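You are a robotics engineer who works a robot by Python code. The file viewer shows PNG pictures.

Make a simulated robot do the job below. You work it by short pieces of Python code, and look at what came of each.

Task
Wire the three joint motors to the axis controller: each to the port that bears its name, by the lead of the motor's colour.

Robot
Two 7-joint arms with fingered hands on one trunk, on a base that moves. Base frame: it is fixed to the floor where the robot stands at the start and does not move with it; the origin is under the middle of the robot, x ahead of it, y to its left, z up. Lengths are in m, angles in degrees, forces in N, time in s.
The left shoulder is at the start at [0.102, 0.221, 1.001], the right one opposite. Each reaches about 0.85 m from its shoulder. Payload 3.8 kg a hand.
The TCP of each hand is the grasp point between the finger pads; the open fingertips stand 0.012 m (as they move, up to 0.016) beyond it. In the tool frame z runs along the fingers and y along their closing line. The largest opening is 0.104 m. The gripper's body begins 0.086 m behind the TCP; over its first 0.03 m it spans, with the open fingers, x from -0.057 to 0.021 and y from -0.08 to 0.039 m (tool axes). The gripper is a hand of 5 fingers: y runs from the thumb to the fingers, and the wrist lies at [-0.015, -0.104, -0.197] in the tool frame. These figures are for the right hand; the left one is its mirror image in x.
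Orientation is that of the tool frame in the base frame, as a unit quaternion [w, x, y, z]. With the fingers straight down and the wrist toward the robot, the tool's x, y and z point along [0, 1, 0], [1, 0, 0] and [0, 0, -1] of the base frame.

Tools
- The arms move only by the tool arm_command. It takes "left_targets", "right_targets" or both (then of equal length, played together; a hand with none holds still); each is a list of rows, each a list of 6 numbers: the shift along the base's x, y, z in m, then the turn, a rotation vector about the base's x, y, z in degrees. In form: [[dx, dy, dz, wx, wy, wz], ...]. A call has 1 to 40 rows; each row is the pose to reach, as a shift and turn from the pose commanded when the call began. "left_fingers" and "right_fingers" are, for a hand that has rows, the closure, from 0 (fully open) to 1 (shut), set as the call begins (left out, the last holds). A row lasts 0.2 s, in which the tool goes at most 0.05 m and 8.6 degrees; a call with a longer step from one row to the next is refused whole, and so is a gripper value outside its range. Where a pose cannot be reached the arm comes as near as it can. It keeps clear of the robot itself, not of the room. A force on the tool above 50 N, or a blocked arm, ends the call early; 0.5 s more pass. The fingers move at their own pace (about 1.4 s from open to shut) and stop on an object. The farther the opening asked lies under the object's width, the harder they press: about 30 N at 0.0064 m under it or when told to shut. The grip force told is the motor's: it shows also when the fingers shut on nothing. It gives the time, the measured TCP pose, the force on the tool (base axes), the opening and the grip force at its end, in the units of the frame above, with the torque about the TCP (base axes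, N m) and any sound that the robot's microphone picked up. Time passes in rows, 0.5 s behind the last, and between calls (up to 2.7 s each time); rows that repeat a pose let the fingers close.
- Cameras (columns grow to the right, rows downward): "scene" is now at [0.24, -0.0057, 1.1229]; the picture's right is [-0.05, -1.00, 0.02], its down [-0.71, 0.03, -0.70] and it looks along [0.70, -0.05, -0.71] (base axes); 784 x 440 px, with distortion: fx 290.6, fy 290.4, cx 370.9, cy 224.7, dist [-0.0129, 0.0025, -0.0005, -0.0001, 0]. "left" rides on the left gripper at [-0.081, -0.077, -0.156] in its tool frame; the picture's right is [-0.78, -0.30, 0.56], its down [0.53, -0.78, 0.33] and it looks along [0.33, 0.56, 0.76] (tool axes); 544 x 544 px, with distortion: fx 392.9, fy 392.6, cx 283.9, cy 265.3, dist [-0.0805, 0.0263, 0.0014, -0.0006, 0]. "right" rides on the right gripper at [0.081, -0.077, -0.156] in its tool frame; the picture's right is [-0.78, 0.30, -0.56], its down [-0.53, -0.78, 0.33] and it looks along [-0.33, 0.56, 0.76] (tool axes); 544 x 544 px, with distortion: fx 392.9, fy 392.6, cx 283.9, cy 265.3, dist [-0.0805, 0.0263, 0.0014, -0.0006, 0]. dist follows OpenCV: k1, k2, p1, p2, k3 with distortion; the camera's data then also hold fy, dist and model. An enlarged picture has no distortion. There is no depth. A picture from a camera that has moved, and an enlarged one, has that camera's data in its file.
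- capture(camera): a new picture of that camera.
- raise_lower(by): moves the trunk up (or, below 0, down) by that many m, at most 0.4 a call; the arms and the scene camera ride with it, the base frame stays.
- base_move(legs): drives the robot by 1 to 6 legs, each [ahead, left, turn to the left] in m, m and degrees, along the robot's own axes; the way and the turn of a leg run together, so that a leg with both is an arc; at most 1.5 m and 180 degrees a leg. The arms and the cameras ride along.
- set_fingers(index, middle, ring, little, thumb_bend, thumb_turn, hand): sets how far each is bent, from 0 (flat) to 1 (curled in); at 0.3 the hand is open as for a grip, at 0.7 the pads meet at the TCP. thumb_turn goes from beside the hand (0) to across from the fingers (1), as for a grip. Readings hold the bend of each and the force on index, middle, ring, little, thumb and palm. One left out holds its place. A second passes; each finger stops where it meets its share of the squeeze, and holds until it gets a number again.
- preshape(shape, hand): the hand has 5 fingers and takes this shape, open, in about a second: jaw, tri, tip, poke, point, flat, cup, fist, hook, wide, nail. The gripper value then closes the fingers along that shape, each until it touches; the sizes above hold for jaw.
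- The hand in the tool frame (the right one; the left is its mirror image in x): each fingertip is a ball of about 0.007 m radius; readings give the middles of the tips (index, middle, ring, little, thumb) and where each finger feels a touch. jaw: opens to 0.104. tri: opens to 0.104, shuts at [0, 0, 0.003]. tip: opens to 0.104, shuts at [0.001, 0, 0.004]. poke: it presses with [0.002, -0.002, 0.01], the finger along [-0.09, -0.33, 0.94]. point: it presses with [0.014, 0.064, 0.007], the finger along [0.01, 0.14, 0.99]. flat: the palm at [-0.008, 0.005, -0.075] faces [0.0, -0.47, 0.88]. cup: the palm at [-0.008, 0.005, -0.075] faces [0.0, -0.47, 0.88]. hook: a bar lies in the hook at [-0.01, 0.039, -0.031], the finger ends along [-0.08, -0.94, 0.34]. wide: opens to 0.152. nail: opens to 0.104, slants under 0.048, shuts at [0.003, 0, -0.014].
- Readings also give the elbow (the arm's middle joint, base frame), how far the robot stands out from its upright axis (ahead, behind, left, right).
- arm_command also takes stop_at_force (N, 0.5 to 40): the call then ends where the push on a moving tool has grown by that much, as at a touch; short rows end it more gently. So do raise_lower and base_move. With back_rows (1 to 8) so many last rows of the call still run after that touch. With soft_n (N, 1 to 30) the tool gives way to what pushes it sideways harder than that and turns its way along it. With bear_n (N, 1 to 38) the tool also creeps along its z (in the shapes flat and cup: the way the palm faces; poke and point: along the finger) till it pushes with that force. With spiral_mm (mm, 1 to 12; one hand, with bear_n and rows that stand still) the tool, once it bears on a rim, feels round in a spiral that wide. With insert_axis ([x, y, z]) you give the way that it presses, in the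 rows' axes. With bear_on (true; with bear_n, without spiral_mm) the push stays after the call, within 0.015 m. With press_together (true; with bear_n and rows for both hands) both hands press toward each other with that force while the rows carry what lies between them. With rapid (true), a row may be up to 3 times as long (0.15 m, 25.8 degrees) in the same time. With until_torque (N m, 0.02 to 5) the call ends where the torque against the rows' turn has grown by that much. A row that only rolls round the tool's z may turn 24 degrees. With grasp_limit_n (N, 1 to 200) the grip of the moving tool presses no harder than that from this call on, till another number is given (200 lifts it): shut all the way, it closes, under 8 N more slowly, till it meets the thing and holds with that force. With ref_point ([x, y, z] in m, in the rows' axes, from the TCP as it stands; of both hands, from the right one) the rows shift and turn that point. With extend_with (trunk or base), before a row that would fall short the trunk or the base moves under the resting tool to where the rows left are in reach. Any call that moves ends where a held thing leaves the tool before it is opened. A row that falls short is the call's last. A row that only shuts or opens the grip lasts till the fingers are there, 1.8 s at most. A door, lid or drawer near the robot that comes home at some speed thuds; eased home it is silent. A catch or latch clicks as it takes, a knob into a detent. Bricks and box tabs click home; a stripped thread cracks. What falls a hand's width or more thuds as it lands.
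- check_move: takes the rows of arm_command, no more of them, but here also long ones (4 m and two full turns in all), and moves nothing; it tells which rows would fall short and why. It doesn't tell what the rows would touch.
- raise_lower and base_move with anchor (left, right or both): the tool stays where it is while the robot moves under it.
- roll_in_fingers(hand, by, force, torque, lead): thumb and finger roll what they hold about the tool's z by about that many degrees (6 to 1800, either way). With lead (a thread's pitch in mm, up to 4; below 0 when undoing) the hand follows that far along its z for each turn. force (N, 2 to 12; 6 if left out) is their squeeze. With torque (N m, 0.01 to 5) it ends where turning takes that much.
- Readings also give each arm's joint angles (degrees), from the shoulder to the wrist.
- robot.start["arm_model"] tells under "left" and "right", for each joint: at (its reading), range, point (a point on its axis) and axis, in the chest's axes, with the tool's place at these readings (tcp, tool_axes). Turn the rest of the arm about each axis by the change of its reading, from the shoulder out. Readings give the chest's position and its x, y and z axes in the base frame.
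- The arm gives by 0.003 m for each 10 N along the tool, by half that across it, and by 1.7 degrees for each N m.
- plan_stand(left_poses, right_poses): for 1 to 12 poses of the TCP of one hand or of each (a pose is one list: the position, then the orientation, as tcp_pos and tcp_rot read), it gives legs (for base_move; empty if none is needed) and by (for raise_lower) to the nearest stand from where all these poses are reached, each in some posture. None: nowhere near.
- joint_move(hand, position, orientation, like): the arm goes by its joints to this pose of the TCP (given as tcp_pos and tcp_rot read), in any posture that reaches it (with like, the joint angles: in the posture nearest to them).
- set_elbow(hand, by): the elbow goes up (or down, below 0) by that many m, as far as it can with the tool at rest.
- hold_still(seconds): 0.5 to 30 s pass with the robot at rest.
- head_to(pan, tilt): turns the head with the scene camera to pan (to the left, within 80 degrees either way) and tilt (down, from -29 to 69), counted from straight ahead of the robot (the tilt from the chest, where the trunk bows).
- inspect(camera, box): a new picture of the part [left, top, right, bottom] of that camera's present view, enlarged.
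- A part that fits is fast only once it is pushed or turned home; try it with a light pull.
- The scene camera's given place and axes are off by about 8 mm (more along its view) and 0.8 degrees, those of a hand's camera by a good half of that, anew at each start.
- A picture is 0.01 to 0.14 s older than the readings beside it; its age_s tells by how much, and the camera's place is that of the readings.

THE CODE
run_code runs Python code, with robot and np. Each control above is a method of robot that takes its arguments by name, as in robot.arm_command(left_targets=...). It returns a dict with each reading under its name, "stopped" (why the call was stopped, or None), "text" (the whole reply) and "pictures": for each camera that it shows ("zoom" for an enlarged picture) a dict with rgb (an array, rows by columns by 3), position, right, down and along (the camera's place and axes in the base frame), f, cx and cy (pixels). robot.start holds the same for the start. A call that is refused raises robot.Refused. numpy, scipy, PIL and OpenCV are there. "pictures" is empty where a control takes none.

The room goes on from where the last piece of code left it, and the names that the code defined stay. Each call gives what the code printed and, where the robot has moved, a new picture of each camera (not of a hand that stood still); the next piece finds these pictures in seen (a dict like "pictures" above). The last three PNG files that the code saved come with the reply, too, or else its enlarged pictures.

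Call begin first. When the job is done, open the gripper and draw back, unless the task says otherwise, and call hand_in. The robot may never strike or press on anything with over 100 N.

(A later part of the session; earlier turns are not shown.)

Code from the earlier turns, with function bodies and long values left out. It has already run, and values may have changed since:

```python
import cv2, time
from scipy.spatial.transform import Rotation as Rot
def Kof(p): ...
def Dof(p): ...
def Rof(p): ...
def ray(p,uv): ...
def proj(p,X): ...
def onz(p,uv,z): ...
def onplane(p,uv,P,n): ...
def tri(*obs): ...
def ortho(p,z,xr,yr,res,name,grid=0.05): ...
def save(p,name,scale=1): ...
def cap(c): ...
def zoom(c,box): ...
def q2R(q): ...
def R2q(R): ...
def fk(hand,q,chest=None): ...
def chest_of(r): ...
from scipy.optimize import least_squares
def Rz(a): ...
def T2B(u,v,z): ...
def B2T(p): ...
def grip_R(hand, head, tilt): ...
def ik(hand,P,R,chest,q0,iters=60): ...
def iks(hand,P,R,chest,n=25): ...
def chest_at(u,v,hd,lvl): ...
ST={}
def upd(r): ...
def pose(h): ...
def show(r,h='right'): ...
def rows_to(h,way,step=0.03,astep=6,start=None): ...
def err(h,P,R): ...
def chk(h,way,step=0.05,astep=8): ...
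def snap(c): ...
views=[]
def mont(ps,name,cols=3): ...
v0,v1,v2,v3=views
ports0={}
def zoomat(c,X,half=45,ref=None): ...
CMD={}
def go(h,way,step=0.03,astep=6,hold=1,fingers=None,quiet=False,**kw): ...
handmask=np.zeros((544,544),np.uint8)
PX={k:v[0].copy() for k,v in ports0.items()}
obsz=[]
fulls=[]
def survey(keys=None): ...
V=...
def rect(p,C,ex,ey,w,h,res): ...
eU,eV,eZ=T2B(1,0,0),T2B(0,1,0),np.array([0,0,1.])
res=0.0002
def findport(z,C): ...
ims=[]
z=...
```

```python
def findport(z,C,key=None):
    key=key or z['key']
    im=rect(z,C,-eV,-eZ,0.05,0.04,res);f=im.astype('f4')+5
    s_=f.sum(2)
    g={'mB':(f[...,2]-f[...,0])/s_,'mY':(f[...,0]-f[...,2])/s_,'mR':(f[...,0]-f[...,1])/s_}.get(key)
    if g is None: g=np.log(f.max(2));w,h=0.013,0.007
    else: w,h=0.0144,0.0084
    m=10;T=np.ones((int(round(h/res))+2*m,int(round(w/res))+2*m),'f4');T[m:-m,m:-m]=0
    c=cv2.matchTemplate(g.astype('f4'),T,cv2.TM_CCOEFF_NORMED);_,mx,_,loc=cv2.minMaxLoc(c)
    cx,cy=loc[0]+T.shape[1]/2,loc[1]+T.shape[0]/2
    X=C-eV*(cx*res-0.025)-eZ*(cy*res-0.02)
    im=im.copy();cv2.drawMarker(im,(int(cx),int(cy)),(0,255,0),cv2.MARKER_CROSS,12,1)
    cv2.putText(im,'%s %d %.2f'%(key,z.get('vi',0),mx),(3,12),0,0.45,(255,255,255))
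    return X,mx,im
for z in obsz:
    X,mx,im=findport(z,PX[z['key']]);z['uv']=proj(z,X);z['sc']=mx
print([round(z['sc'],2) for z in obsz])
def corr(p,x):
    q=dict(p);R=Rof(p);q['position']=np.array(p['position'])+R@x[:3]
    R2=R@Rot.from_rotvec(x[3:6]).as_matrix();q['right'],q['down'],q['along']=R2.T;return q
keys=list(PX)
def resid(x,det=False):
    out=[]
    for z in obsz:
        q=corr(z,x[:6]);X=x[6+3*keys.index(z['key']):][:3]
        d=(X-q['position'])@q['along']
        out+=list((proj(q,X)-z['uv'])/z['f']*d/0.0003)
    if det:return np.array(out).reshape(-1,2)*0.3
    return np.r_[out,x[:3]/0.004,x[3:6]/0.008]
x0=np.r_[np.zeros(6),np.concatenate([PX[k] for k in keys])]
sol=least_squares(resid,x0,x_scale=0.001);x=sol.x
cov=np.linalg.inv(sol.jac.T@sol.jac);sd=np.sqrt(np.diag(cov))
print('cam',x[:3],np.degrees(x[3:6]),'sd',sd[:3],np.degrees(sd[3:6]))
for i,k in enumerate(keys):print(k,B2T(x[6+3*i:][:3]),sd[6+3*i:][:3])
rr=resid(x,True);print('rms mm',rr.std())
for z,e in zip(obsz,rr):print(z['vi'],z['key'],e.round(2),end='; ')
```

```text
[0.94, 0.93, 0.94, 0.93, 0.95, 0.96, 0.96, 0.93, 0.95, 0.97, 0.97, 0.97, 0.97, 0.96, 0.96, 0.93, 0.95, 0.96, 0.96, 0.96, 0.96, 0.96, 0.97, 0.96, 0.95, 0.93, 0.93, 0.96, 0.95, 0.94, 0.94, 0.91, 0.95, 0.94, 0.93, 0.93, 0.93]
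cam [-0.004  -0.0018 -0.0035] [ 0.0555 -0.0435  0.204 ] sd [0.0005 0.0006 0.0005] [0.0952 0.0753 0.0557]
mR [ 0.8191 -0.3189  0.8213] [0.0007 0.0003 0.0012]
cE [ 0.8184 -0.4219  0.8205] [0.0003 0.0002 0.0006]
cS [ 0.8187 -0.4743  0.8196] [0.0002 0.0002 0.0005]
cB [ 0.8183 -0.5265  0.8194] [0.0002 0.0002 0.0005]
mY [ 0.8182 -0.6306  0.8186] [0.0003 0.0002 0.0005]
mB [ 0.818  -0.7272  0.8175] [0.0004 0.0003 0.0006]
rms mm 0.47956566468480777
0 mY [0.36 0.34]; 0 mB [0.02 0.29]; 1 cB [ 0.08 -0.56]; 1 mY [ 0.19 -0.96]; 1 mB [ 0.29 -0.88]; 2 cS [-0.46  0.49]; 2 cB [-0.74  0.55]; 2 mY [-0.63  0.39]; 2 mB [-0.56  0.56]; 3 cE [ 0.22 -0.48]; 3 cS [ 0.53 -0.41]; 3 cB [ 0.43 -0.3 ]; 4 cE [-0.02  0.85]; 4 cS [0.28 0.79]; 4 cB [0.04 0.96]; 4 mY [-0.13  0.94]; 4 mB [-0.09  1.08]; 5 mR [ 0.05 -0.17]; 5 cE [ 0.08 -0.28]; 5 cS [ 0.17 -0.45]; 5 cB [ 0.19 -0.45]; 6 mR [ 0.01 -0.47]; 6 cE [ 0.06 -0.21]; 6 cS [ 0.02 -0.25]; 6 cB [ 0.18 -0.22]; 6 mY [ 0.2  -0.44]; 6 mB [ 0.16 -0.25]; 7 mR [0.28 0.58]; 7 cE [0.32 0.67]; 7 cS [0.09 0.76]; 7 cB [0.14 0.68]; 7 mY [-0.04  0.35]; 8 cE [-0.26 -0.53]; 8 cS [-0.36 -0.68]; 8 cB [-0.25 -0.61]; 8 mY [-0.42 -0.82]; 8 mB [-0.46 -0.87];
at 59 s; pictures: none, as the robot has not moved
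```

```python
nv=len(fulls)
def resid2(x,eq=True):
    out=[];pv=x[24:].reshape(nv,6)
    for z in obsz:
        q=corr(corr(z,x[:6]),pv[z['vi']]);X=x[6+3*keys.index(z['key']):][:3]
        d=(X-q['position'])@q['along']
        out+=list((proj(q,X)-z['uv'])/z['f']*d/0.00012)
    zs=x[6:24].reshape(6,3)[:,2]
    return np.r_[out,x[:3]/0.004,x[3:6]/0.008,(pv[:,:3]/0.0005).ravel(),(pv[:,3:]/0.0015).ravel(),(zs-zs.mean())/(0.0002 if eq else 1)]
for eq in (False,True):
    sol=least_squares(resid2,np.r_[x[:24],np.zeros(6*nv)],x_scale=0.001,args=(eq,));x2=sol.x
    cov=np.linalg.inv(sol.jac.T@sol.jac);sd=np.sqrt(np.diag(cov))
    print('cost',sol.cost,'cam',x2[:3],np.degrees(x2[3:6]),'sd',sd[:3],np.degrees(sd[3:6]))
    for i,k in enumerate(keys):print(k,B2T(x2[6+3*i:][:3]),sd[6+3*i:][:3])
print(x2[24:].reshape(nv,6)*1000)
```

```text
cost 9.380208834985552 cam [-0.0042 -0.0006 -0.002 ] [0.194  0.0044 0.218 ] sd [0.0008 0.0011 0.0017] [0.133  0.1377 0.1159]
mR [ 0.8194 -0.3196  0.8194] [0.0009 0.0008 0.0019]
cE [ 0.8187 -0.4226  0.819 ] [0.0007 0.0008 0.0017]
cS [ 0.8185 -0.4748  0.8188] [0.0006 0.0008 0.0017]
cB [ 0.8183 -0.527   0.8183] [0.0006 0.0007 0.0017]
mY [ 0.8178 -0.6307  0.8179] [0.0008 0.0007 0.0017]
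mB [ 0.8173 -0.7266  0.8175] [0.001  0.0008 0.0019]
cost 10.557545383448373 cam [-0.0047 -0.0001 -0.0017] [0.2797 0.1477 0.2026] sd [0.0007 0.001  0.0017] [0.1091 0.0938 0.1151]
mR [ 0.8196 -0.32    0.8184] [0.0008 0.0008 0.0017]
cE [ 0.8187 -0.4232  0.8184] [0.0007 0.0007 0.0017]
cS [ 0.8183 -0.4752  0.8185] [0.0006 0.0007 0.0017]
cB [ 0.818  -0.5274  0.8183] [0.0006 0.0007 0.0017]
mY [ 0.8172 -0.6308  0.8183] [0.0007 0.0006 0.0017]
mB [ 0.8165 -0.7263  0.8184] [0.0008 0.0007 0.0017]
[[-0.0108  0.2123  0.0002 -0.2892 -0.2389 -0.6461]
 [ 0.0968 -0.443  -0.4053  0.9278 -0.4307  0.0268]
 [-0.4888  0.2436  0.2116 -0.8989 -1.3445 -0.1201]
 [ 0.1964 -0.0019  0.1158 -0.0779  0.8122  0.0419]
 [ 0.1839  0.3327  0.4254 -1.253   0.3758 -0.1484]
 [ 0.024  -0.0428 -0.143   0.4188  0.2741 -0.3183]
 [ 0.0636 -0.1291 -0.0363  0.0331  0.3859  0.9789]
 [ 0.0605  0.4757 -0.1353 -0.2062  0.3931 -0.8047]
 [-0.1986 -0.6483 -0.0591  1.5171 -0.1365  1.1144]]
at 59 s; pictures: none, as the robot has not moved
```

```python
CAL=x2[:6].copy()
PX={k:x2[6+3*i:][:3].copy() for i,k in enumerate(keys)}
def C(p): return corr(p,CAL)
go('right',[(T2B(0.68,-0.40,0.93),grip_R('right',50,25))])
r=show(robot.set_elbow(hand='right',by=0.08));CMD['right']=None;print(B2T(ST['right_elbow']))
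pv=[]
for (u,v,z),hd,t in [((0.60,-0.37,0.88),70,25),((0.575,-0.33,0.88),104,20)]:
    go('right',[(T2B(u,v,z),grip_R('right',hd,t))],hold=3)
    p=snap('right');pv.append(zoomat('right',T2B(0.575,-0.30,0.79),60,C(p)))
```

```text
t 61.0 stop None | right pos [0.7229, -0.3178, 0.931] F [-0.6, 0.1, -1.0] T [-0.01, 0.0, 0.0] w 0.1029 gf 0.1 ff [0.0, 0.1, 0.0, 0.1, 0.1, 0.0] q [20, 23, -19, 129, -1, -100, 78] ["right joints allow a turn about the tool's z of: [20.0, -270.0]"]
   T-pos [ 0.6802 -0.4012  0.931 ] err(T) [-0.0002  0.0012 -0.001 ] [ 0.25 -0.18  0.13] elbow [ 0.32 -0.55  0.92]
t 62.1 stop None | right pos [0.7232, -0.3176, 0.9309] F [0.2, 0.5, -0.1] T [0.0, -0.02, -0.04] w 0.1029 gf 0.1 ff [0.0, 0.0, 0.0, 0.0, 0.0, 0.1] q [35, 47, -38, 129, 17, -96, 102] []
[ 0.35   -0.6381  0.9952]
t 63.6 stop None | right pos [0.6379, -0.2955, 0.8804] F [0.2, -0.9, -0.2] T [0.01, -0.02, 0.03] w 0.1029 gf 0.1 ff [0.0, 0.1, 0.0, 0.0, 0.0, 0.0] q [19, 62, -38, 141, 17, -75, 100] ["right joints allow a turn about the tool's z of: [80.0, -60.0]"]
   T-pos [ 0.5984 -0.369   0.8804] err(T) [ 0.0016 -0.001  -0.0004] [-0.44 -0.22  0.13] elbow [ 0.28 -0.69  1.03]
t 65.5 stop None | right pos [0.6085, -0.2593, 0.8822] F [-0.4, 0.3, 0.2] T [0.0, 0.01, 0.01] w 0.1029 gf 0.1 ff [0.0, 0.0, 0.0, 0.0, 0.0, 0.0] q [26, 66, -42, 139, 38, -59, 65] ["right joints allow a turn about the tool's z of: [110.0, -230.0]"]
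   T-pos [ 0.5735 -0.3295  0.8822] err(T) [ 0.0015 -0.0005 -0.0022] [-0.02 -0.01 -0.03] elbow [ 0.3  -0.7   1.05]
at 66 s; pictures: scene, right, 112_zoom.png, 115_zoom.png
```

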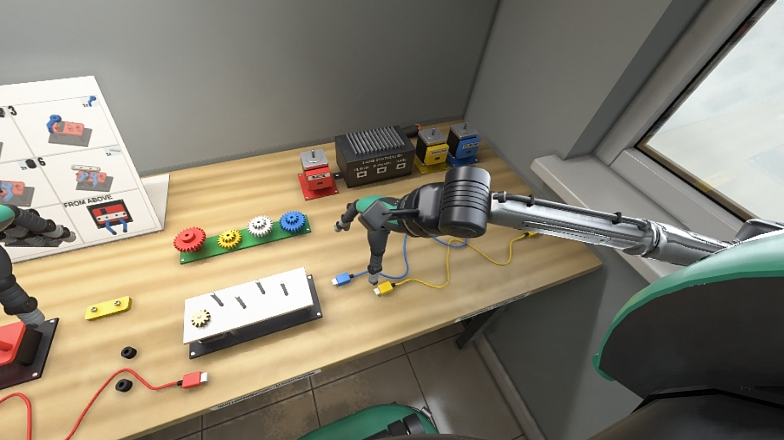

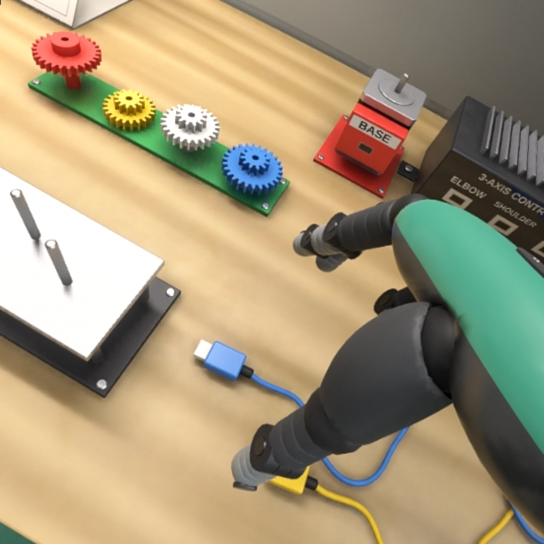

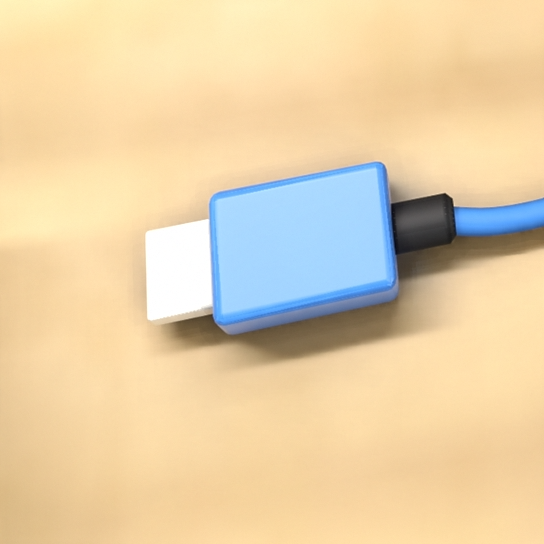

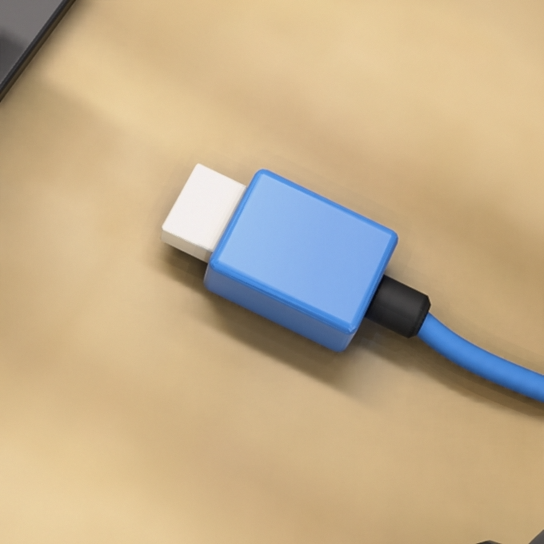

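```python
a,b=C(pv[0]),C(pv[1])
pts={'FR':((210,193),(260,167)),'BR':((386,160),(400,235)),'BL':((397,286),(353,334)),'FL':((214,324),(206,265)),'BLb':((398,299),(343,354)),'FLb':((227,337),(203,288)),'tipR':((145,231),(198,163)),'tipL':((147,320),(161,229))}
W={}
for k,(u1,u2) in pts.items():
    X,e=tri((a,u1),(b,u2));W[k]=X;print(k,B2T(X),e)
n=np.linalg.norm
print('L',n(W['FR']-W['BR']),n(W['FL']-W['BL']),'W',n(W['FR']-W['FL']),n(W['BR']-W['BL']),'H',W['BL'][2]-W['BLb'][2],W['FL'][2]-W['FLb'][2],'tipw',n(W['tipR']-W['tipL']),'tiplen',n(((W['tipR']+W['tipL']-W['FR']-W['FL'])/2)[:2]))
d=W['FR']+W['FL']-W['BR']-W['BL'];print(np.degrees(np.arctan2(d[1],d[0])))
```

```text
FR [ 0.5849 -0.291   0.7977] [0.0008, 0.0008]
BR [ 0.5862 -0.315   0.7978] [0.0009, 0.0009]
BL [ 0.5691 -0.3159  0.7987] [0.001, 0.001]
FL [ 0.568  -0.2917  0.7971] [0.0009, 0.0009]
BLb [ 0.5686 -0.3159  0.7892] [0.0008, 0.0008]
FLb [ 0.5672 -0.2925  0.7889] [0.0009, 0.0009]
tipR [ 0.5814 -0.2824  0.796 ] [0.0008, 0.0008]
tipL [ 0.57   -0.2829  0.7953] [0.0008, 0.0008]
L 0.02402476554521844 0.024258502689038355 W 0.016940320918212935 0.01715054076230479 H 0.009487468495191442 0.008176308616247963 tipw 0.011401134672600581 tiplen 0.008780589368997407
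99.57619202414405
at 66 s; pictures: none, as the robot has not moved
```

```python
from scipy.spatial import ConvexHull
from scipy.ndimage import map_coordinates, gaussian_filter
DIM=dict(L=0.025,W=0.018,H=0.012,l=0.009,w=0.012,h=0.006)
_sph=np.array([[x,y,z] for x in(-1,0,1) for y in(-1,0,1) for z in(-1,0,1) if (x,y,z)!=(0,0,0)],float);_sph/=np.linalg.norm(_sph,axis=1)[:,None]
_sg=np.array([[x,y,z] for x in(-1,1) for y in(-1,1) for z in(-1,1)],float)
def parts(D=None):
    D=D or DIM;r=0.0012
    # plug frame: origin at the middle of the body, x toward the tip, z up
    body=((_sg*(np.array([D['L'],D['W'],D['H']])/2-r))[:,None,:]+_sph[None]*r).reshape(-1,3)
    tip=_sg*np.array([D['l'],D['w'],D['h']])/2+[D['L']/2+D['l']/2,0,0]
    an=np.arange(12)*np.pi/6
    boot=np.array([[x,0.0037*np.cos(t),0.0037*np.sin(t)] for x in(-D['L']/2,-D['L']/2-0.0095) for t in an])
    return body,tip,boot
def hull(uv): return uv[ConvexHull(uv).vertices]
def score(p,col):
    f=gaussian_filter(p['rgb'].astype('f4'),(1,1,0))+8;s_=f.sum(2)
    if col=='blue':return (f[...,2]-f[...,0])/s_
    if col=='red':return (f[...,0]-f[...,1])/s_
    if col=='yellow':return (f[...,1]+f[...,0]-2*f[...,2])/s_/2
    if col=='tip':return -(f.max(2)-f.min(2))/f.max(2)
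def inpoly(poly,pt,m=0): return cv2.pointPolygonTest(poly.astype('f4').reshape(-1,1,2),(float(pt[0]),float(pt[1])),True)>-m
def edgepts(p,P,R,col,rad,D=None,usetip=True,masks=()):
    body,tip,boot=parts(D);out=[]
    hb,ht,ho=[hull(proj(p,q@R.T+P)) for q in(body,tip,boot)]
    for name,H,oth,S in (('b',hb,[ht,ho],p.setdefault('S'+col,score(p,col))),('t',ht,[hb],p.setdefault('Stip',score(p,'tip')))):
        if name=='t' and not usetip: continue
        c=H.mean(0)
        for i in range(len(H)):
            A,B=H[i],H[(i+1)%len(H)];ln=np.linalg.norm(B-A)
            if ln<14:continue
            nn=np.array([B[1]-A[1],A[0]-B[0]])/ln;nn*=np.sign(nn@(A-c))
            for t in np.arange(4,ln-3,5):
                q=A+(B-A)*t/ln
                if any(inpoly(o,q,4) for o in list(oth)+list(masks)):continue
                ss=np.arange(-rad,rad+.1,.5);L=q+ss[:,None]*nn
                if L.min()<1 or L.max()>min(S.shape)-2:continue
                v=map_coordinates(S,[L[:,1],L[:,0]],order=1);g=v[:-4]-v[4:];j=g.argmax()
                if g[j]<0.02 or j in(0,len(g)-1):continue
                out.append((name,q+ss[j+2]*nn,nn))
    return out
def fitplug(ps,P,R,col,free=(0,1,5),prior=None,rads=(25,12,6,4),dims=(),usetip=True,masks=None):
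    D=dict(DIM);free=list(free);P0,R0=P.copy(),R.copy();x=np.zeros(len(free)+len(dims))
    def un(x):
        y=np.zeros(6);y[free]=x[:len(free)];D2=dict(DIM)
        for k,v in zip(dims,x[len(free):]):D2[k]+=v
        return P0+R0@y[:3],R0@Rot.from_rotvec(y[3:]).as_matrix(),D2
    for rad in rads:
        P,R,D=un(x);E=[edgepts(p,P,R,col,rad,D,usetip,masks[i] if masks else ()) for i,p in enumerate(ps)]
        def f(x):
            P,R,D=un(x);body,tip,_=parts(D);o=[]
            for p,e in zip(ps,E):
                U={'b':proj(p,body@R.T+P),'t':proj(p,tip@R.T+P)}
                o+=[(U[nm]@nn).max()-q@nn for nm,q,nn in e]
            if prior is not None:o+=list(x[:len(free)]/np.array(prior)*2)
            return np.array(o)
        s_=least_squares(f,x,loss='soft_l1',f_scale=1.0,x_scale=[0.001 if i<3 else 0.05 for i in free]+[0.001]*len(dims));x=s_.x
    P,R,D=un(x);return P,R,D,(len(s_.fun),round(float(np.median(abs(s_.fun))),2))
def overlay(p,P,R,D=None,extra=()):
    im=np.ascontiguousarray(p['rgb']).copy()
    for q,c in zip(parts(D),((0,255,0),(255,0,255),(0,255,255))):
        cv2.polylines(im,[(hull(proj(p,q@R.T+P))*16).astype(np.int32)],True,c,1,cv2.LINE_AA,4)
    for X in extra: cv2.polylines(im,[(proj(p,X)*16).astype(np.int32)],True,(255,255,0),1,cv2.LINE_AA,4)
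    return im
def head(R): return float(np.degrees(np.arctan2(R[1,0],R[0,0])))
P=(W['FR']+W['FL']+W['BR']+W['BL'])/4-[0,0,0.005];R=Rz(99.6)
for p in (a,b):
    P1,R1,D1,info=fitplug([p],P,R,'blue',free=(0,1,5),dims=('L','W','H','l','w'));print(B2T(P1),head(R1),D1,info)
P1,R1,D1,info=fitplug([a,b],P,R,'blue',free=(0,1,2,5),dims=('L','W','H','l','w','h'));print(B2T(P1),head(R1),D1,info)
mont([overlay(p,P1,R1,D1) for p in(a,b)],'m.png')
```

```text
[ 0.5767 -0.304   0.7928] 100.34990697973757 {'L': np.float64(0.02454935439008565), 'W': np.float64(0.018700263137919924), 'H': np.float64(0.005243869645180937), 'l': np.float64(0.008361225033990024), 'w': np.float64(0.011587983759835633), 'h': 0.006} (119, 0.1)
[ 0.5773 -0.3026  0.7928] 100.26382629405995 {'L': np.float64(0.024312533274230823), 'W': np.float64(0.019268432683436025), 'H': np.float64(0.006956860494255761), 'l': np.float64(0.008774805564914487), 'w': np.float64(0.011443591210208387), 'h': 0.006} (105, 0.28)
[ 0.5758 -0.3027  0.7969] 99.80255677427158 {'L': np.float64(0.02402364703826363), 'W': np.float64(0.017173633354392502), 'H': np.float64(0.012587521183211702), 'l': np.float64(0.00673085996083065), 'w': np.float64(0.011418796667064489), 'h': np.float64(0.005642267904515908)} (183, 0.25)
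at 66 s; pictures: m.png
```

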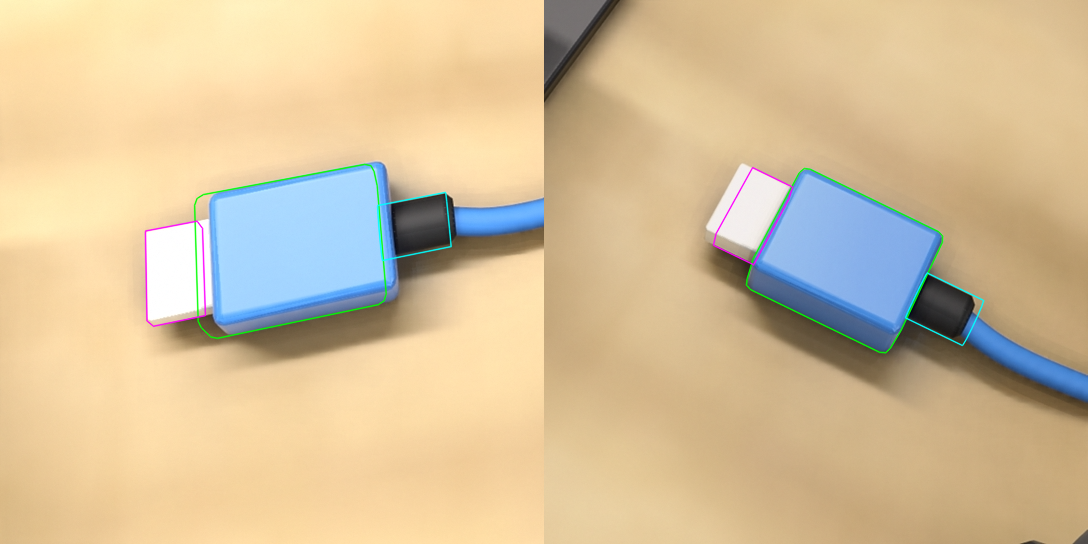

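```python
r=upd(robot.preshape(shape='tip',hand='right'))
Rg=grip_R('right',100,25)
go('right',[(T2B(0.64,-0.32,0.88),Rg),(T2B(0.64,-0.32,0.815),Rg)],hold=3,fingers=0.68)
print(ST['right_fingertips'],ST['right_grip_width'])
go('right',[(T2B(0.64,-0.32,0.785),Rg)],step=0.002,stop_at_force=2)
def tips(h='right'):
    P,R=pose(h);return np.array(ST[h+'_fingertips'])@R.T+P
print(tips(),ST['right_fingertips']);print(ST.keys())
```

```text
t 68.4 stop None | right pos [0.6735, -0.2399, 0.8161] F [0.5, 0.2, 0.3] T [0.01, 0.0, -0.03] w 0.0314 gf 0.2 ff [0.0, 0.1, 0.1, 0.0, 0.0, 0.0] q [27, 54, -46, 120, 35, -50, 62] ["right joints allow a turn about the tool's z of: [130.0, -30.0]"]
   T-pos [ 0.6404 -0.318   0.8161] err(T) [-0.0004 -0.002  -0.0011] [-0.15 -0.22  0.06] elbow [ 0.31 -0.66  1.  ]
[[0.0003, 0.0232, 0.0044], [-0.0093, -0.0025, -0.0475], [-0.0248, -0.0066, -0.0562], [-0.0376, -0.0077, -0.0616], [-0.0004, -0.0245, 0.0036]] 0.0314
t 71.8 stop stopped in row 14 (right hand): the force on the tool changed by as much as was asked; the commanded pose now lies on the row's line, as far along as the tool got | right pos [0.674, -0.2405, 0.7926] F [-0.1, 0.4, 0.5] T [0.0, -0.01, 0.01] w 0.0314 gf 0.1 ff [0.1, 0.0, 0.0, 0.0, 0.8, 0.1] q [26, 52, -47, 117, 33, -47, 61] ["right joints allow a turn about the tool's z of: [130.0, -30.0]", "stopped in row 14 (right hand): the force on the tool changed by as much as was asked; the commanded pose now lies on the row's line, as far along as the tool got"]
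   T-pos [ 0.6408 -0.3186  0.7926] err(T) [-0.0008 -0.0014 -0.0076] [ 0.09 -0.1   0.01] elbow [ 0.31 -0.66  1.  ]
[[ 0.6965 -0.2344  0.7887]
 [ 0.6766 -0.2689  0.8318]
 [ 0.6756 -0.2871  0.8331]
 [ 0.6769 -0.301   0.8326]
 [ 0.6495 -0.244   0.7893]] [[0.0003, 0.0232, 0.0044], [-0.0093, -0.0025, -0.0475], [-0.0248, -0.0066, -0.0562], [-0.0376, -0.0077, -0.0616], [-0.0007, -0.0247, 0.0034]]
dict_keys(['stopped', 'time', 'left_tcp_pos', 'left_tcp_rot', 'left_force', 'left_wrist_torque', 'left_grip_width', 'left_grasp_force', 'left_shape', 'left_bend', 'left_finger forces', 'left_fingertips', 'left_joint angles', 'left_elbow', 'right_tcp_pos', 'right_tcp_rot', 'right_force', 'right_wrist_torque', 'right_grip_width', 'right_grasp_force', 'right_shape', 'right_bend', 'right_finger forces', 'right_fingertips', 'right_joint angles', 'right_elbow', 'trunk travel left (down, up)', 'robot x, y, heading', 'stands out', 'chest position', 'chest axes', 'head pan, tilt', 'left_mean force', 'right_mean force', "right joints allow a turn about the tool's z of", 'right_touch', 'stopped in row 14 (right hand)'])
at 72 s; pictures: scene, right
```

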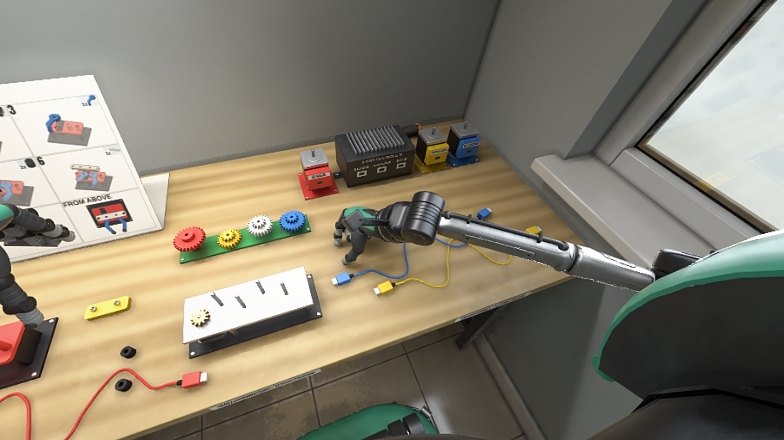

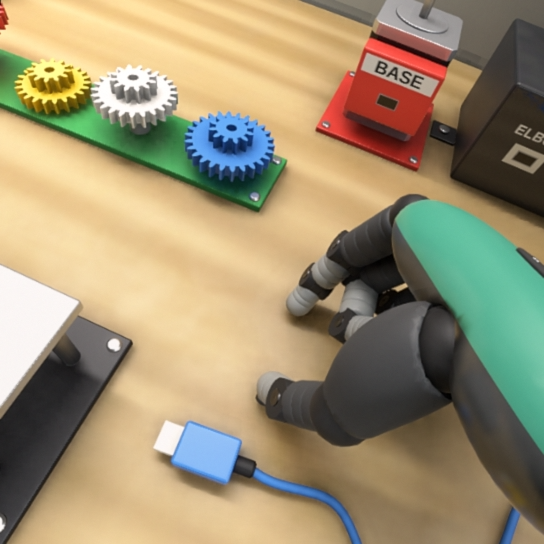

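```python
print(ST['right_touch']);P_,R_=pose('right')
p=snap('right');c=C(zoomat('right',P1,70,C(p)))
print(proj(C(p),tips()))
for zz in (0.787,0.790,0.793):
  DIM.update(L=0.0245,W=0.018,H=0.012,l=0.0085,w=0.0116,h=0.0056)
  for q,uv in ((a,(305,250)),(b,(300,260)),(c,None)):
    P0=onz(q,uv,zz) if uv else onz(C(p),(207,452),zz)
    P1,R1,D1,info=fitplug([q],P0,Rz(100),'blue',free=(0,1,5),dims=('L','W','H','l','w'));print(zz,B2T(P1),round(head(R1),1),{k:round(float(v)*1000,1) for k,v in D1.items()},info)
mont([overlay(c,P1,R1,D1)],'m.png')
```

```text
[None, None, None, None, [-0.005, -0.0256, 0.0116]]
[[299.3316 301.5126]
 [375.719  331.4998]
 [417.011  354.1675]
 [448.4517 368.6651]
 [274.2101 387.3944]]
0.787 [ 0.5775 -0.3038  0.787 ] 99.6 {'L': 24.3, 'W': 17.0, 'H': 16.8, 'l': 9.2, 'w': 11.9, 'h': 5.6} (115, 0.16)
0.787 [ 0.5792 -0.3023  0.787 ] 100.5 {'L': 25.1, 'W': 21.0, 'H': 3.4, 'l': 8.8, 'w': 11.9, 'h': 5.6} (103, 0.3)
0.787 [ 0.5794 -0.3029  0.787 ] 99.9 {'L': 24.9, 'W': 18.0, 'H': 12.0, 'l': 8.9, 'w': 11.9, 'h': 5.6} (144, 0.08)
0.79 [ 0.577  -0.3039  0.79  ] 99.8 {'L': 24.2, 'W': 17.4, 'H': 13.7, 'l': 8.9, 'w': 11.8, 'h': 5.6} (117, 0.12)
0.79 [ 0.5782 -0.3024  0.79  ] 100.3 {'L': 24.7, 'W': 19.7, 'H': 6.2, 'l': 8.8, 'w': 11.7, 'h': 5.6} (100, 0.02)
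0.79 [ 0.5792 -0.3029  0.79  ] 100.3 {'L': 24.7, 'W': 18.0, 'H': 8.2, 'l': 8.5, 'w': 11.7, 'h': 5.6} (144, 0.04)
0.793 [ 0.5765 -0.3042  0.793 ] 99.6 {'L': 23.8, 'W': 16.8, 'H': 16.2, 'l': 9.0, 'w': 11.6, 'h': 5.6} (115, 0.09)
0.793 [ 0.5773 -0.3026  0.793 ] 100.5 {'L': 24.6, 'W': 20.8, 'H': 2.6, 'l': 8.6, 'w': 11.6, 'h': 5.6} (105, 0.15)
0.793 [ 0.5788 -0.3031  0.793 ] 99.9 {'L': 24.1, 'W': 17.4, 'H': 11.6, 'l': 8.5, 'w': 11.5, 'h': 5.6} (142, 0.25)
at 72 s; pictures: m.png
```

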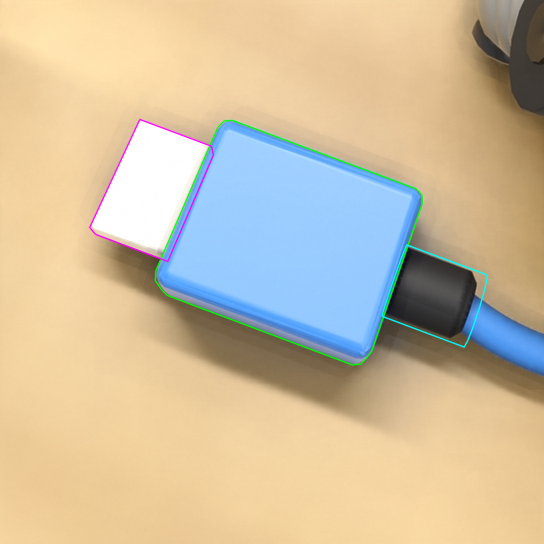

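```python
DIM.update(L=0.025,W=0.018,H=0.012,l=0.009,w=0.012,h=0.006)
ZT=0.781;ZP=ZT+0.006;TILT=25
Pp,Rp,_,info=fitplug([c],onz(C(p),(207,452),ZP),Rz(100),'blue');print(B2T(Pp),head(Rp),info)
def grasp_pose(Pp,Rp,z,tilt=TILT):
    R=grip_R('right',head(Rp),tilt);P=Pp-Rp[:,0]*(0.001+0.0037*np.sin(np.radians(tilt)));P[2]=z;return P,R
def settle(h,P,R,n=2,tol=0.0006):
    for i in range(n):
        e,er=err(h,P,R)
        if np.linalg.norm(e)<tol and np.linalg.norm(er)<0.5:break
        Pc,Rc=CMD.get(h) or pose(h)
        go(h,[(Pc+e*0.9,Rot.from_rotvec(np.radians(er)*0.7).as_matrix()@Rc)],hold=2,quiet=True)
    e,er=err(h,P,R);print('settled',B2T(e)*1000,er.round(2))
P,R=grasp_pose(Pp,Rp,0.825)
go('right',[(pose('right')[0]+[0,0,0.033],None),(P,R)],hold=2)
P,R=grasp_pose(Pp,Rp,0.806)
go('right',[(P,R)],step=0.01,hold=2);settle('right',P,R)
def look_plug(Pp,Rp,col,half=70,**kw):
    p=snap('right');z=C(zoomat('right',Pp,half,C(p)))
    P1,R1,_,info=fitplug([z],Pp,Rp,col,masks=[fmask(z)],**kw);return P1,R1,info,z
def fmask(z):
    T=tips();o=[]
    for X,r_ in((T[0],0.0085),(T[4],0.0105)):
        o.append(hull(proj(z,np.r_[X+_sph*r_,X+(X-pose('right')[0])*0.3-pose('right')[1][:,2]*0.012+_sph*(r_+0.002)])))
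    return o
Pp2,Rp2,info,z=look_plug(Pp,Rp,'blue');print(B2T(Pp2),head(Rp2),info)
mont([overlay(z,Pp2,Rp2)],'m.png')
```

```text
[ 0.5794 -0.303   0.787 ] 100.00101670336144 (145, 0.0)
t 73.2 stop None | right pos [0.6106, -0.2346, 0.8259] F [0.1, -0.4, 0.1] T [0.01, -0.02, -0.03] w 0.0314 gf 0.1 ff [0.1, 0.0, 0.0, 0.0, 0.0, 0.1] q [19, 58, -44, 132, 26, -53, 70] ["right joints allow a turn about the tool's z of: [110.0, -30.0]"]
   T-pos [ 0.5785 -0.3052  0.8259] err(T) [ 0.001  -0.0003 -0.0009] [ 0.01 -0.03  0.03] elbow [ 0.29 -0.67  1.01]
t 74.1 stop None | right pos [0.6103, -0.2354, 0.8054] F [-0.6, 0.3, -0.6] T [-0.03, 0.02, -0.03] w 0.0314 gf 0.0 ff [0.0, 0.0, 0.0, 0.1, 0.0, 0.0] q [17, 57, -46, 130, 24, -50, 70] ["right joints allow a turn about the tool's z of: [110.0, -30.0]"]
   T-pos [ 0.5781 -0.306   0.8054] err(T) [0.0014 0.0005 0.0006] [-0.07 -0.26 -0.11] elbow [ 0.28 -0.67  1.  ]
settled [-1.5491  1.6324  0.9   ] [ 0.05  0.23 -0.01]
[ 0.5776 -0.3029  0.787 ] 100.2660186473711 (94, 0.98)
at 76 s; pictures: scene, right, m.png
```

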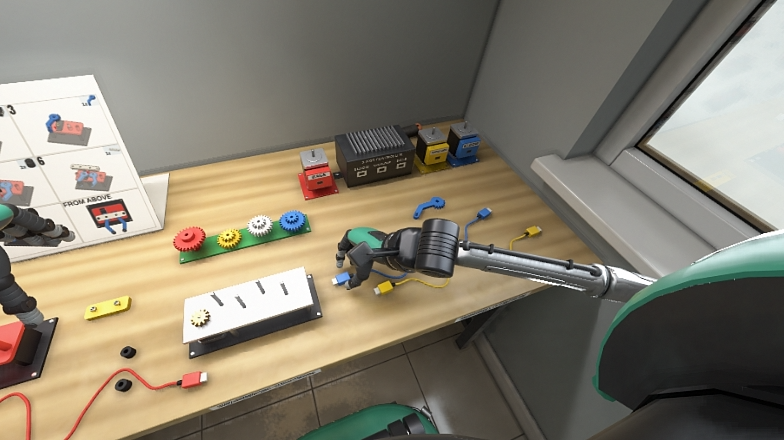

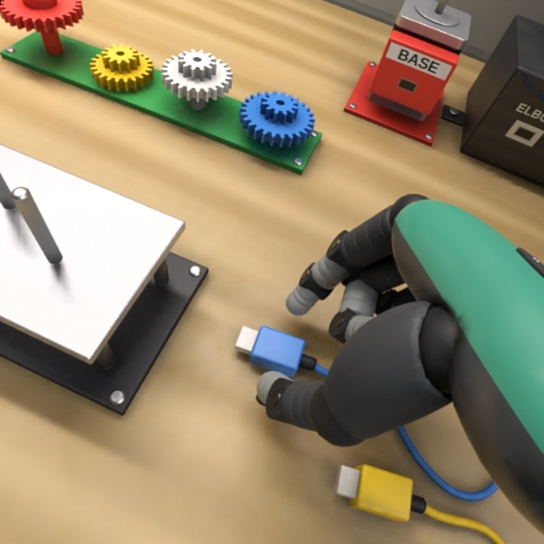

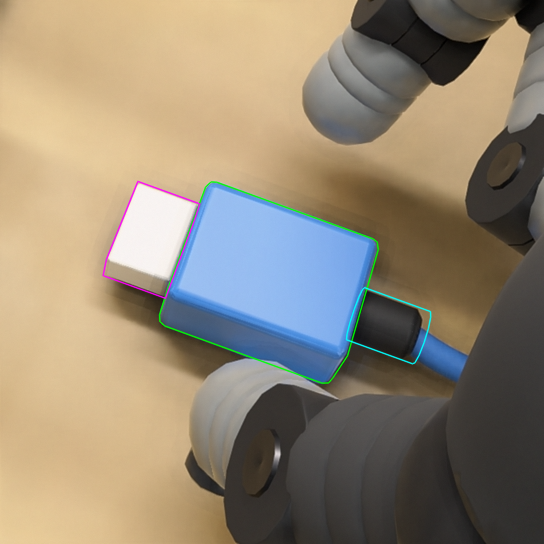

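```python
def rel(h,ds,rv=(0,0,0),step=0.01,hold=1,fingers=None,quiet=False,**kw):
    ds=np.atleast_2d(np.array(ds,float));rows=[];a=np.zeros(3)
    for d in ds:
        n=max(1,int(np.ceil(np.linalg.norm(d-a)/step-1e-6)))
        if len(ds)==1:n=max(n,int(np.ceil(np.linalg.norm(rv)/4)))
        rows+=[list(a+(d-a)*i/n) for i in range(1,n+1)];a=d
    rows=[[float(x) for x in list(q)+list(np.array(rv)*(i+1)/len(rows))] for i,q in enumerate(rows)]
    rows+=[rows[-1]]*hold
    a={h+'_targets':rows};a.update(kw)
    if fingers is not None:a[h+'_fingers']=fingers
    r=upd(robot.arm_command(**a))
    c=CMD.get(h)
    CMD[h]=None if (c is None or r['stopped'] or 'bear_n' in kw or 'soft_n' in kw or 'ref_point' in kw) else (c[0]+ds[-1],Rot.from_rotvec(np.radians(rv)).as_matrix()@c[1])
    if not quiet or r['stopped']:
        show(r,h);print('   T-pos',B2T(pose(h)[0]),'F(T)',B2T(r.get(h+'_mean force',r[h+'_force'])).round(1))
    return r
P,R=grasp_pose(Pp2,Rp2,0.800);d=P-pose('right')[0];print(B2T(d))
rel('right',d,hold=1)
rel('right',[0,0,-0.014],step=0.001,stop_at_force=1.5)
print(ST.get('right_touch'))
r=rel('right',[0,0,0.0003],hold=6,fingers=1.0,grasp_limit_n=20)
print(r.get('right_touch'),r['right_fingertips'])
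p=snap('right');z=C(zoomat('right',Pp2,60,C(p)))
```

```text
[-0.0033  0.0017 -0.0051]
t 76.1 stop None | right pos [0.6083, -0.2348, 0.8004] F [-0.4, -0.2, -1.0] T [0.01, -0.02, -0.01] w 0.0314 gf 0.1 ff [0.0, 0.1, 0.0, 0.1, 0.0, 0.0] q [16, 56, -46, 129, 22, -50, 70] ["right joints allow a turn about the tool's z of: [110.0, -30.0]"]
   T-pos [ 0.5762 -0.3052  0.8004] F(T) [-0.4 -0.2 -1. ]
t 78.7 stop stopped in row 10 (right hand): the force on the tool changed by as much as was asked; the commanded pose now lies on the row's line, as far along as the tool got | right pos [0.6098, -0.2363, 0.7923] F [0.9, -0.7, 1.2] T [-0.01, 0.03, 0.0] w 0.0315 gf 0.0 ff [0.0, 0.1, 0.1, 0.1, 1.1, 0.0] q [16, 56, -46, 128, 22, -49, 70] ["right joints allow a turn about the tool's z of: [120.0, -30.0]", "stopped in row 10 (right hand): the force on the tool changed by as much as was asked; the commanded pose now lies on the row's line, as far along as the tool got"]
   T-pos [ 0.5775 -0.3068  0.7923] F(T) [ 0.8 -0.8  1.2]
[None, None, None, None, [-0.005, -0.0269, 0.0122]]
t 81.3 stop None | right pos [0.6096, -0.2361, 0.7922] F [1.5, -0.4, 0.0] T [0.02, 0.02, 0.01] w 0.0122 gf 9.2 ff [9.0, 0.0, 0.1, 0.1, 9.4, 0.0] q [16, 56, -46, 128, 22, -49, 70] ["right joints allow a turn about the tool's z of: [120.0, -30.0]"]
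   T-pos [ 0.5774 -0.3066  0.7922] F(T) [ 0.1 -0.3  0.4]
[[0.0004, 0.0081, 0.0038], None, None, None, [0.001, -0.011, 0.0036]] [[0.0003, 0.012, 0.0042], [-0.0092, -0.0024, -0.0579], [-0.0255, -0.0049, -0.0661], [-0.0366, -0.0061, -0.0701], [0.0016, -0.0158, 0.0031]]
at 81 s; pictures: scene, right, 134_zoom.png
```

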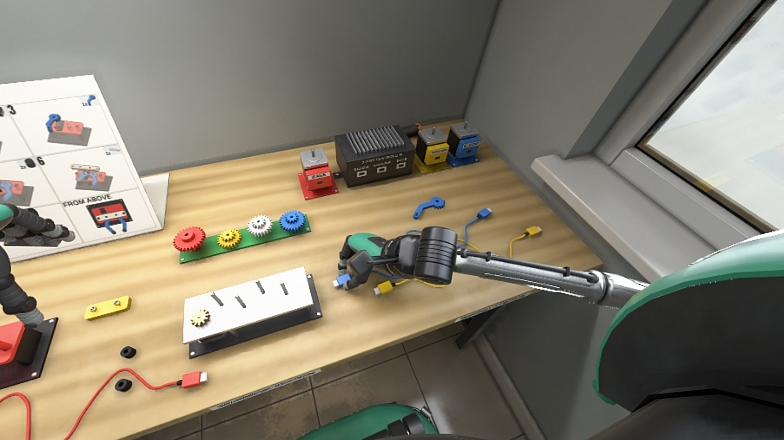

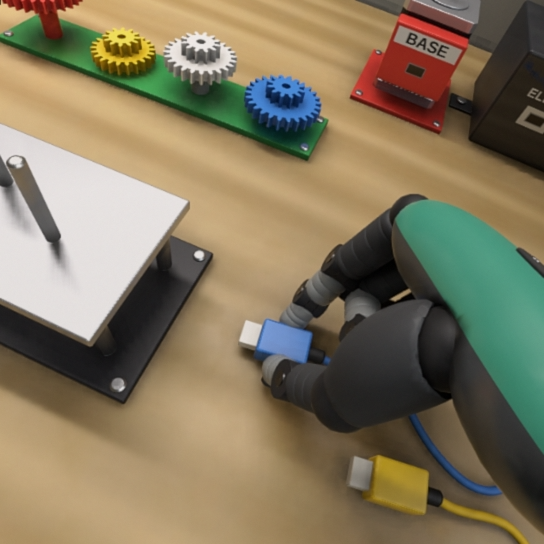

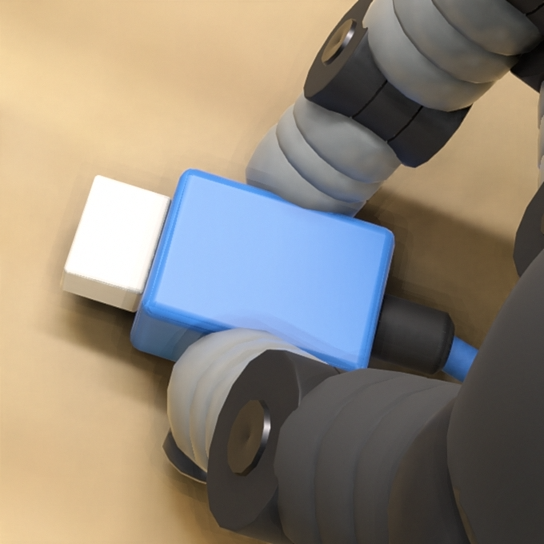

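```python
Pq,Rq,_,info=fitplug([z],Pp2,Rp2,'blue',free=(0,1,2,3,4,5),prior=[.003,.003,.002,.1,.1,.1],masks=[fmask(z)])
def rpy(R): return Rot.from_matrix(R).as_euler('ZYX',degrees=True).round(1)
print(B2T(Pq),rpy(Rq),info)
def intool(P,R,tcp=None):
    Pt,Rt=tcp or pose('right');return Rt.T@(P-Pt),Rt.T@R
def fromtool(G,tcp=None):
    Pt,Rt=tcp or pose('right');return Pt+Rt@G[0],Rt@G[1]
G=intool(Pq,Rq);print(G[0]);o1=overlay(z,Pq,Rq)
r=rel('right',[0,0,0.03],step=0.008,hold=3);print(r.get('right_touch'),r['right_fingertips'])
def inhand(G,col,half=50,prior=[.003,.003,.003,.15,.15,.15],**kw):
    P,R=fromtool(G);p=snap('right');z=C(zoomat('right',P+R[:,0]*0.008,half,C(p)))
    P,R,_,info=fitplug([z],P,R,col,free=(0,1,2,3,4,5),prior=prior,masks=[fmask(z)],**kw)
    G2=intool(P,R);print('plug',B2T(P),'ypr',rpy(R),info,'in tool',G2[0]*1000,rpy(G2[1]@np.diag([1,-1,-1])))
    return G2,z
G,z=inhand(G,'blue')
mont([o1,overlay(z,*fromtool(G))],'m.png')
```

```text
[ 0.5769 -0.3027  0.7848] [101.2  -0.1 -22. ] (59, 0.51)
[ 0.0005 -0.0003  0.0084]
t 82.8 stop None | right pos [0.6087, -0.2366, 0.8216] F [-0.5, -0.6, 0.0] T [-0.04, 0.01, 0.04] w 0.0122 gf 9.4 ff [8.9, 0.0, 0.1, 0.0, 8.9, 0.0] q [17, 58, -44, 132, 25, -52, 70] ["right joints allow a turn about the tool's z of: [70.0, -30.0]"]
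   T-pos [ 0.5764 -0.307   0.8216] F(T) [-0.1  0.6 -0.2]
[[0.001, 0.0087, 0.0045], None, None, None, [0.0008, -0.0107, 0.0032]] [[0.0003, 0.012, 0.0042], [-0.0086, -0.0022, -0.0587], [-0.0256, -0.0036, -0.0665], [-0.0366, -0.0053, -0.071], [0.0016, -0.0158, 0.0031]]
plug [ 0.577  -0.3034  0.8134] ypr [101.    1.3 -21.9] (72, 0.44) in tool [-0.2495  0.8148  8.973 ] [ -1.1 -26.3 -21.2]
at 83 s; pictures: scene, right, m.png
```

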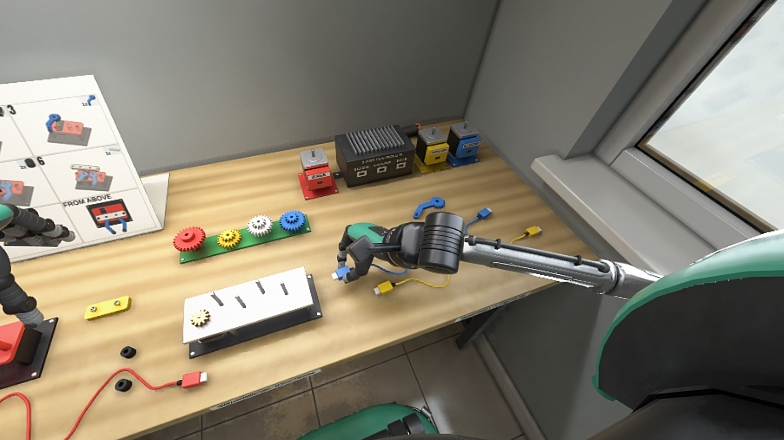

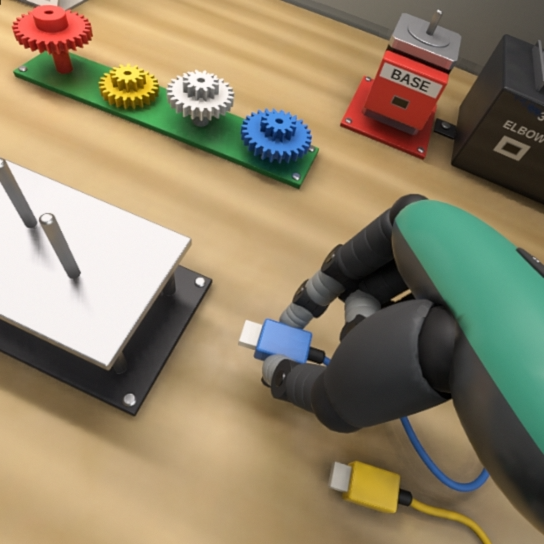

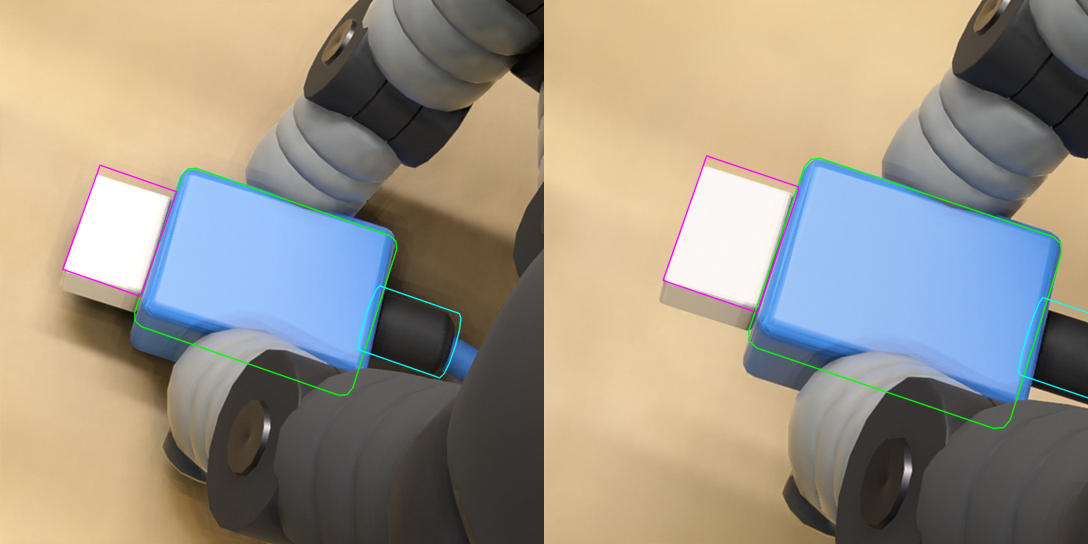

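```python
def fmask(z):
    Pt,Rt=z['tcp'];f=np.array(ST['right_fingertips']);o=[]
    th=np.r_[f[4]+_sph*0.0095,f[4]+[0.001,-0.008,-0.016]+_sph*0.012,f[4]+[0.002,-0.018,-0.04]+_sph*0.014]
    o.append(hull(proj(z,th@Rt.T+Pt)));return o
def edgepts(p,P,R,col,rad,D=None,usetip=True,masks=()):
    D=D or DIM;body,tip,boot=parts(D);out=[]
    hb,ht,ho=[hull(proj(p,q@R.T+P)) for q in(body,tip,boot)]
    if 'S'+col not in p:p['S'+col]=score(p,col)
    if 'lab' not in p:p['lab']=gaussian_filter(cv2.cvtColor(p['rgb'].astype('f4')/255,cv2.COLOR_RGB2Lab),(1,1,0))
    S=p['S'+col];ss=np.arange(-rad,rad+.1,.5);cam=R.T@(p['position']-P)
    c=hb.mean(0)
    for i in range(len(hb)):
        A,B=hb[i],hb[(i+1)%len(hb)];ln=np.linalg.norm(B-A)
        if ln<14:continue
        nn=np.array([B[1]-A[1],A[0]-B[0]])/ln;nn*=np.sign(nn@(A-c))
        for t in np.arange(4,ln-3,5):
            q=A+(B-A)*t/ln
            if any(inpoly(o,q,4) for o in [ht,ho]+list(masks)):continue
            L=q+ss[:,None]*nn
            if L.min()<1 or L.max()>min(S.shape)-2:continue
            v=map_coordinates(S,[L[:,1],L[:,0]],order=1);g=v[:-4]-v[4:];j=g.argmax()
            if g[j]<0.02 or j in(0,len(g)-1):continue
            out.append((-1,-1,q+ss[j+2]*nn,nn))
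    if usetip:
        ctr=tip.mean(0)
        for i in range(8):
            for j in range(i+1,8):
                df=_sg[i]!=_sg[j]
                if df.sum()!=1 or (_sg[i][0]<0 and _sg[j][0]<0):continue
                fac=[(_sg[i][k]*(cam[k]-tip[i][k]))/np.linalg.norm(cam) for k in range(3) if not df[k]]
                if max(fac)<0.02 or (min(fac)>0 and min(fac)<0.2):continue
                A,B=proj(p,tip[[i,j]]@R.T+P);ln=np.linalg.norm(B-A)
                if ln<12:continue
                nn=np.array([B[1]-A[1],A[0]-B[0]])/ln;rr=min(rad,8);s2=np.arange(-rr,rr+.1,.5)
                for t in np.arange(4,ln-3,4):
                    q=A+(B-A)*t/ln
                    if any(inpoly(o,q,4) for o in [hb]+list(masks)):continue
                    L=q+s2[:,None]*nn
                    if L.min()<1 or L.max()>min(S.shape)-2:continue
                    v=np.stack([map_coordinates(p['lab'][...,k],[L[:,1],L[:,0]],order=1) for k in range(3)],1)*[1,2,2]
                    g=np.linalg.norm(v[:-4]-v[4:],axis=1);m=g.argmax()
                    if g[m]<2 or m in(0,len(g)-1):continue
                    out.append((i,j,q+s2[m+2]*nn,nn))
    return out
def fitplug(ps,P,R,col,free=(0,1,5),prior=None,rads=(25,12,6,4),dims=(),usetip=True,masks=None):
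    free=list(free);P0,R0=P.copy(),R.copy();x=np.zeros(len(free)+len(dims))
    def un(x):
        y=np.zeros(6);y[free]=x[:len(free)];D2=dict(DIM)
        for k,v in zip(dims,x[len(free):]):D2[k]+=v
        return P0+R0@y[:3],R0@Rot.from_rotvec(y[3:]).as_matrix(),D2
    for it,rad in enumerate(rads):
        P,R,D=un(x);E=[edgepts(p,P,R,col,rad,D,usetip and rad<20,masks[i] if masks else ()) for i,p in enumerate(ps)]
        def f(x):
            P,R,D=un(x);body,tip,_=parts(D);o=[]
            for p,e in zip(ps,E):
                Ub=proj(p,body@R.T+P);Ut=proj(p,tip@R.T+P)
                for i,j,q,nn in e:
                    if i<0:o.append((Ub@nn).max()-q@nn)
                    else:
                        d=Ut[j]-Ut[i];o.append((d[0]*(q[1]-Ut[i][1])-d[1]*(q[0]-Ut[i][0]))/np.linalg.norm(d))
            o=np.array(o);o=np.sign(o)*np.sqrt(2*(np.sqrt(1+o*o)-1))
            if prior is not None:o=np.r_[o,x[:len(free)]/np.array(prior)*(3 if rad<20 else 8)]
            return o
        s_=least_squares(f,x,x_scale=[0.001 if i<3 else 0.05 for i in free]+[0.001]*len(dims));x=s_.x
    P,R,D=un(x);return P,R,D,(len(s_.fun),round(float(np.median(abs(s_.fun))),2))
def overlay(p,P,R,D=None,extra=()):
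    im=np.ascontiguousarray(p['rgb']).copy();body,tip,boot=parts(D)
    cv2.polylines(im,[(hull(proj(p,body@R.T+P))*16).astype(np.int32)],True,(0,255,0),1,cv2.LINE_AA,4)
    U=proj(p,tip@R.T+P)
    for u_ in U[4:]: cv2.circle(im,tuple((u_*16).astype(int).tolist()),32,(255,0,255),-1,cv2.LINE_AA,4)
    cv2.polylines(im,[(hull(U)*16).astype(np.int32)],True,(255,0,255),1,cv2.LINE_AA,4)
    for X in extra: cv2.polylines(im,[(proj(p,X)*16).astype(np.int32)],True,(255,255,0),1,cv2.LINE_AA,4)
    return im
G0=(np.array([-0.0002,-0.001,0.0065]),grip_R('right',0,TILT).T)
PRI=[.002,.002,.0015,.04,.1,.1]
P,R=fromtool(G0)
for dims in [(),('H','h')]:
    P1,R1,D1,info=fitplug([z],P,R,'blue',free=range(6),prior=PRI,masks=[fmask(z)],dims=dims);print(B2T(P1),rpy(R1),info,intool(P1,R1)[0],D1)
    if not dims:G=intool(P1,R1);o1=overlay(z,P1,R1)
o2=overlay(z,P1,R1,D1);cv2.polylines(o2,[fmask(z)[0].astype(np.int32)],True,(255,255,0))
mont([o1,o2],'m.png')
```

```text
[ 0.5755 -0.3036  0.8146] [102.6   1.4  -0.5] (171, 0.64) [ 0.0002 -0.0007  0.0078] {'L': 0.025, 'W': 0.018, 'H': 0.012, 'l': 0.009, 'w': 0.012, 'h': 0.006}
[ 0.5754 -0.3036  0.8147] [102.7   0.3   0.5] (171, 0.37) [ 0.0002 -0.0008  0.0077] {'L': 0.025, 'W': 0.018, 'H': np.float64(0.012351334470624448), 'l': 0.009, 'w': 0.012, 'h': np.float64(0.005384201830961868)}
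at 83 s; pictures: m.png
```

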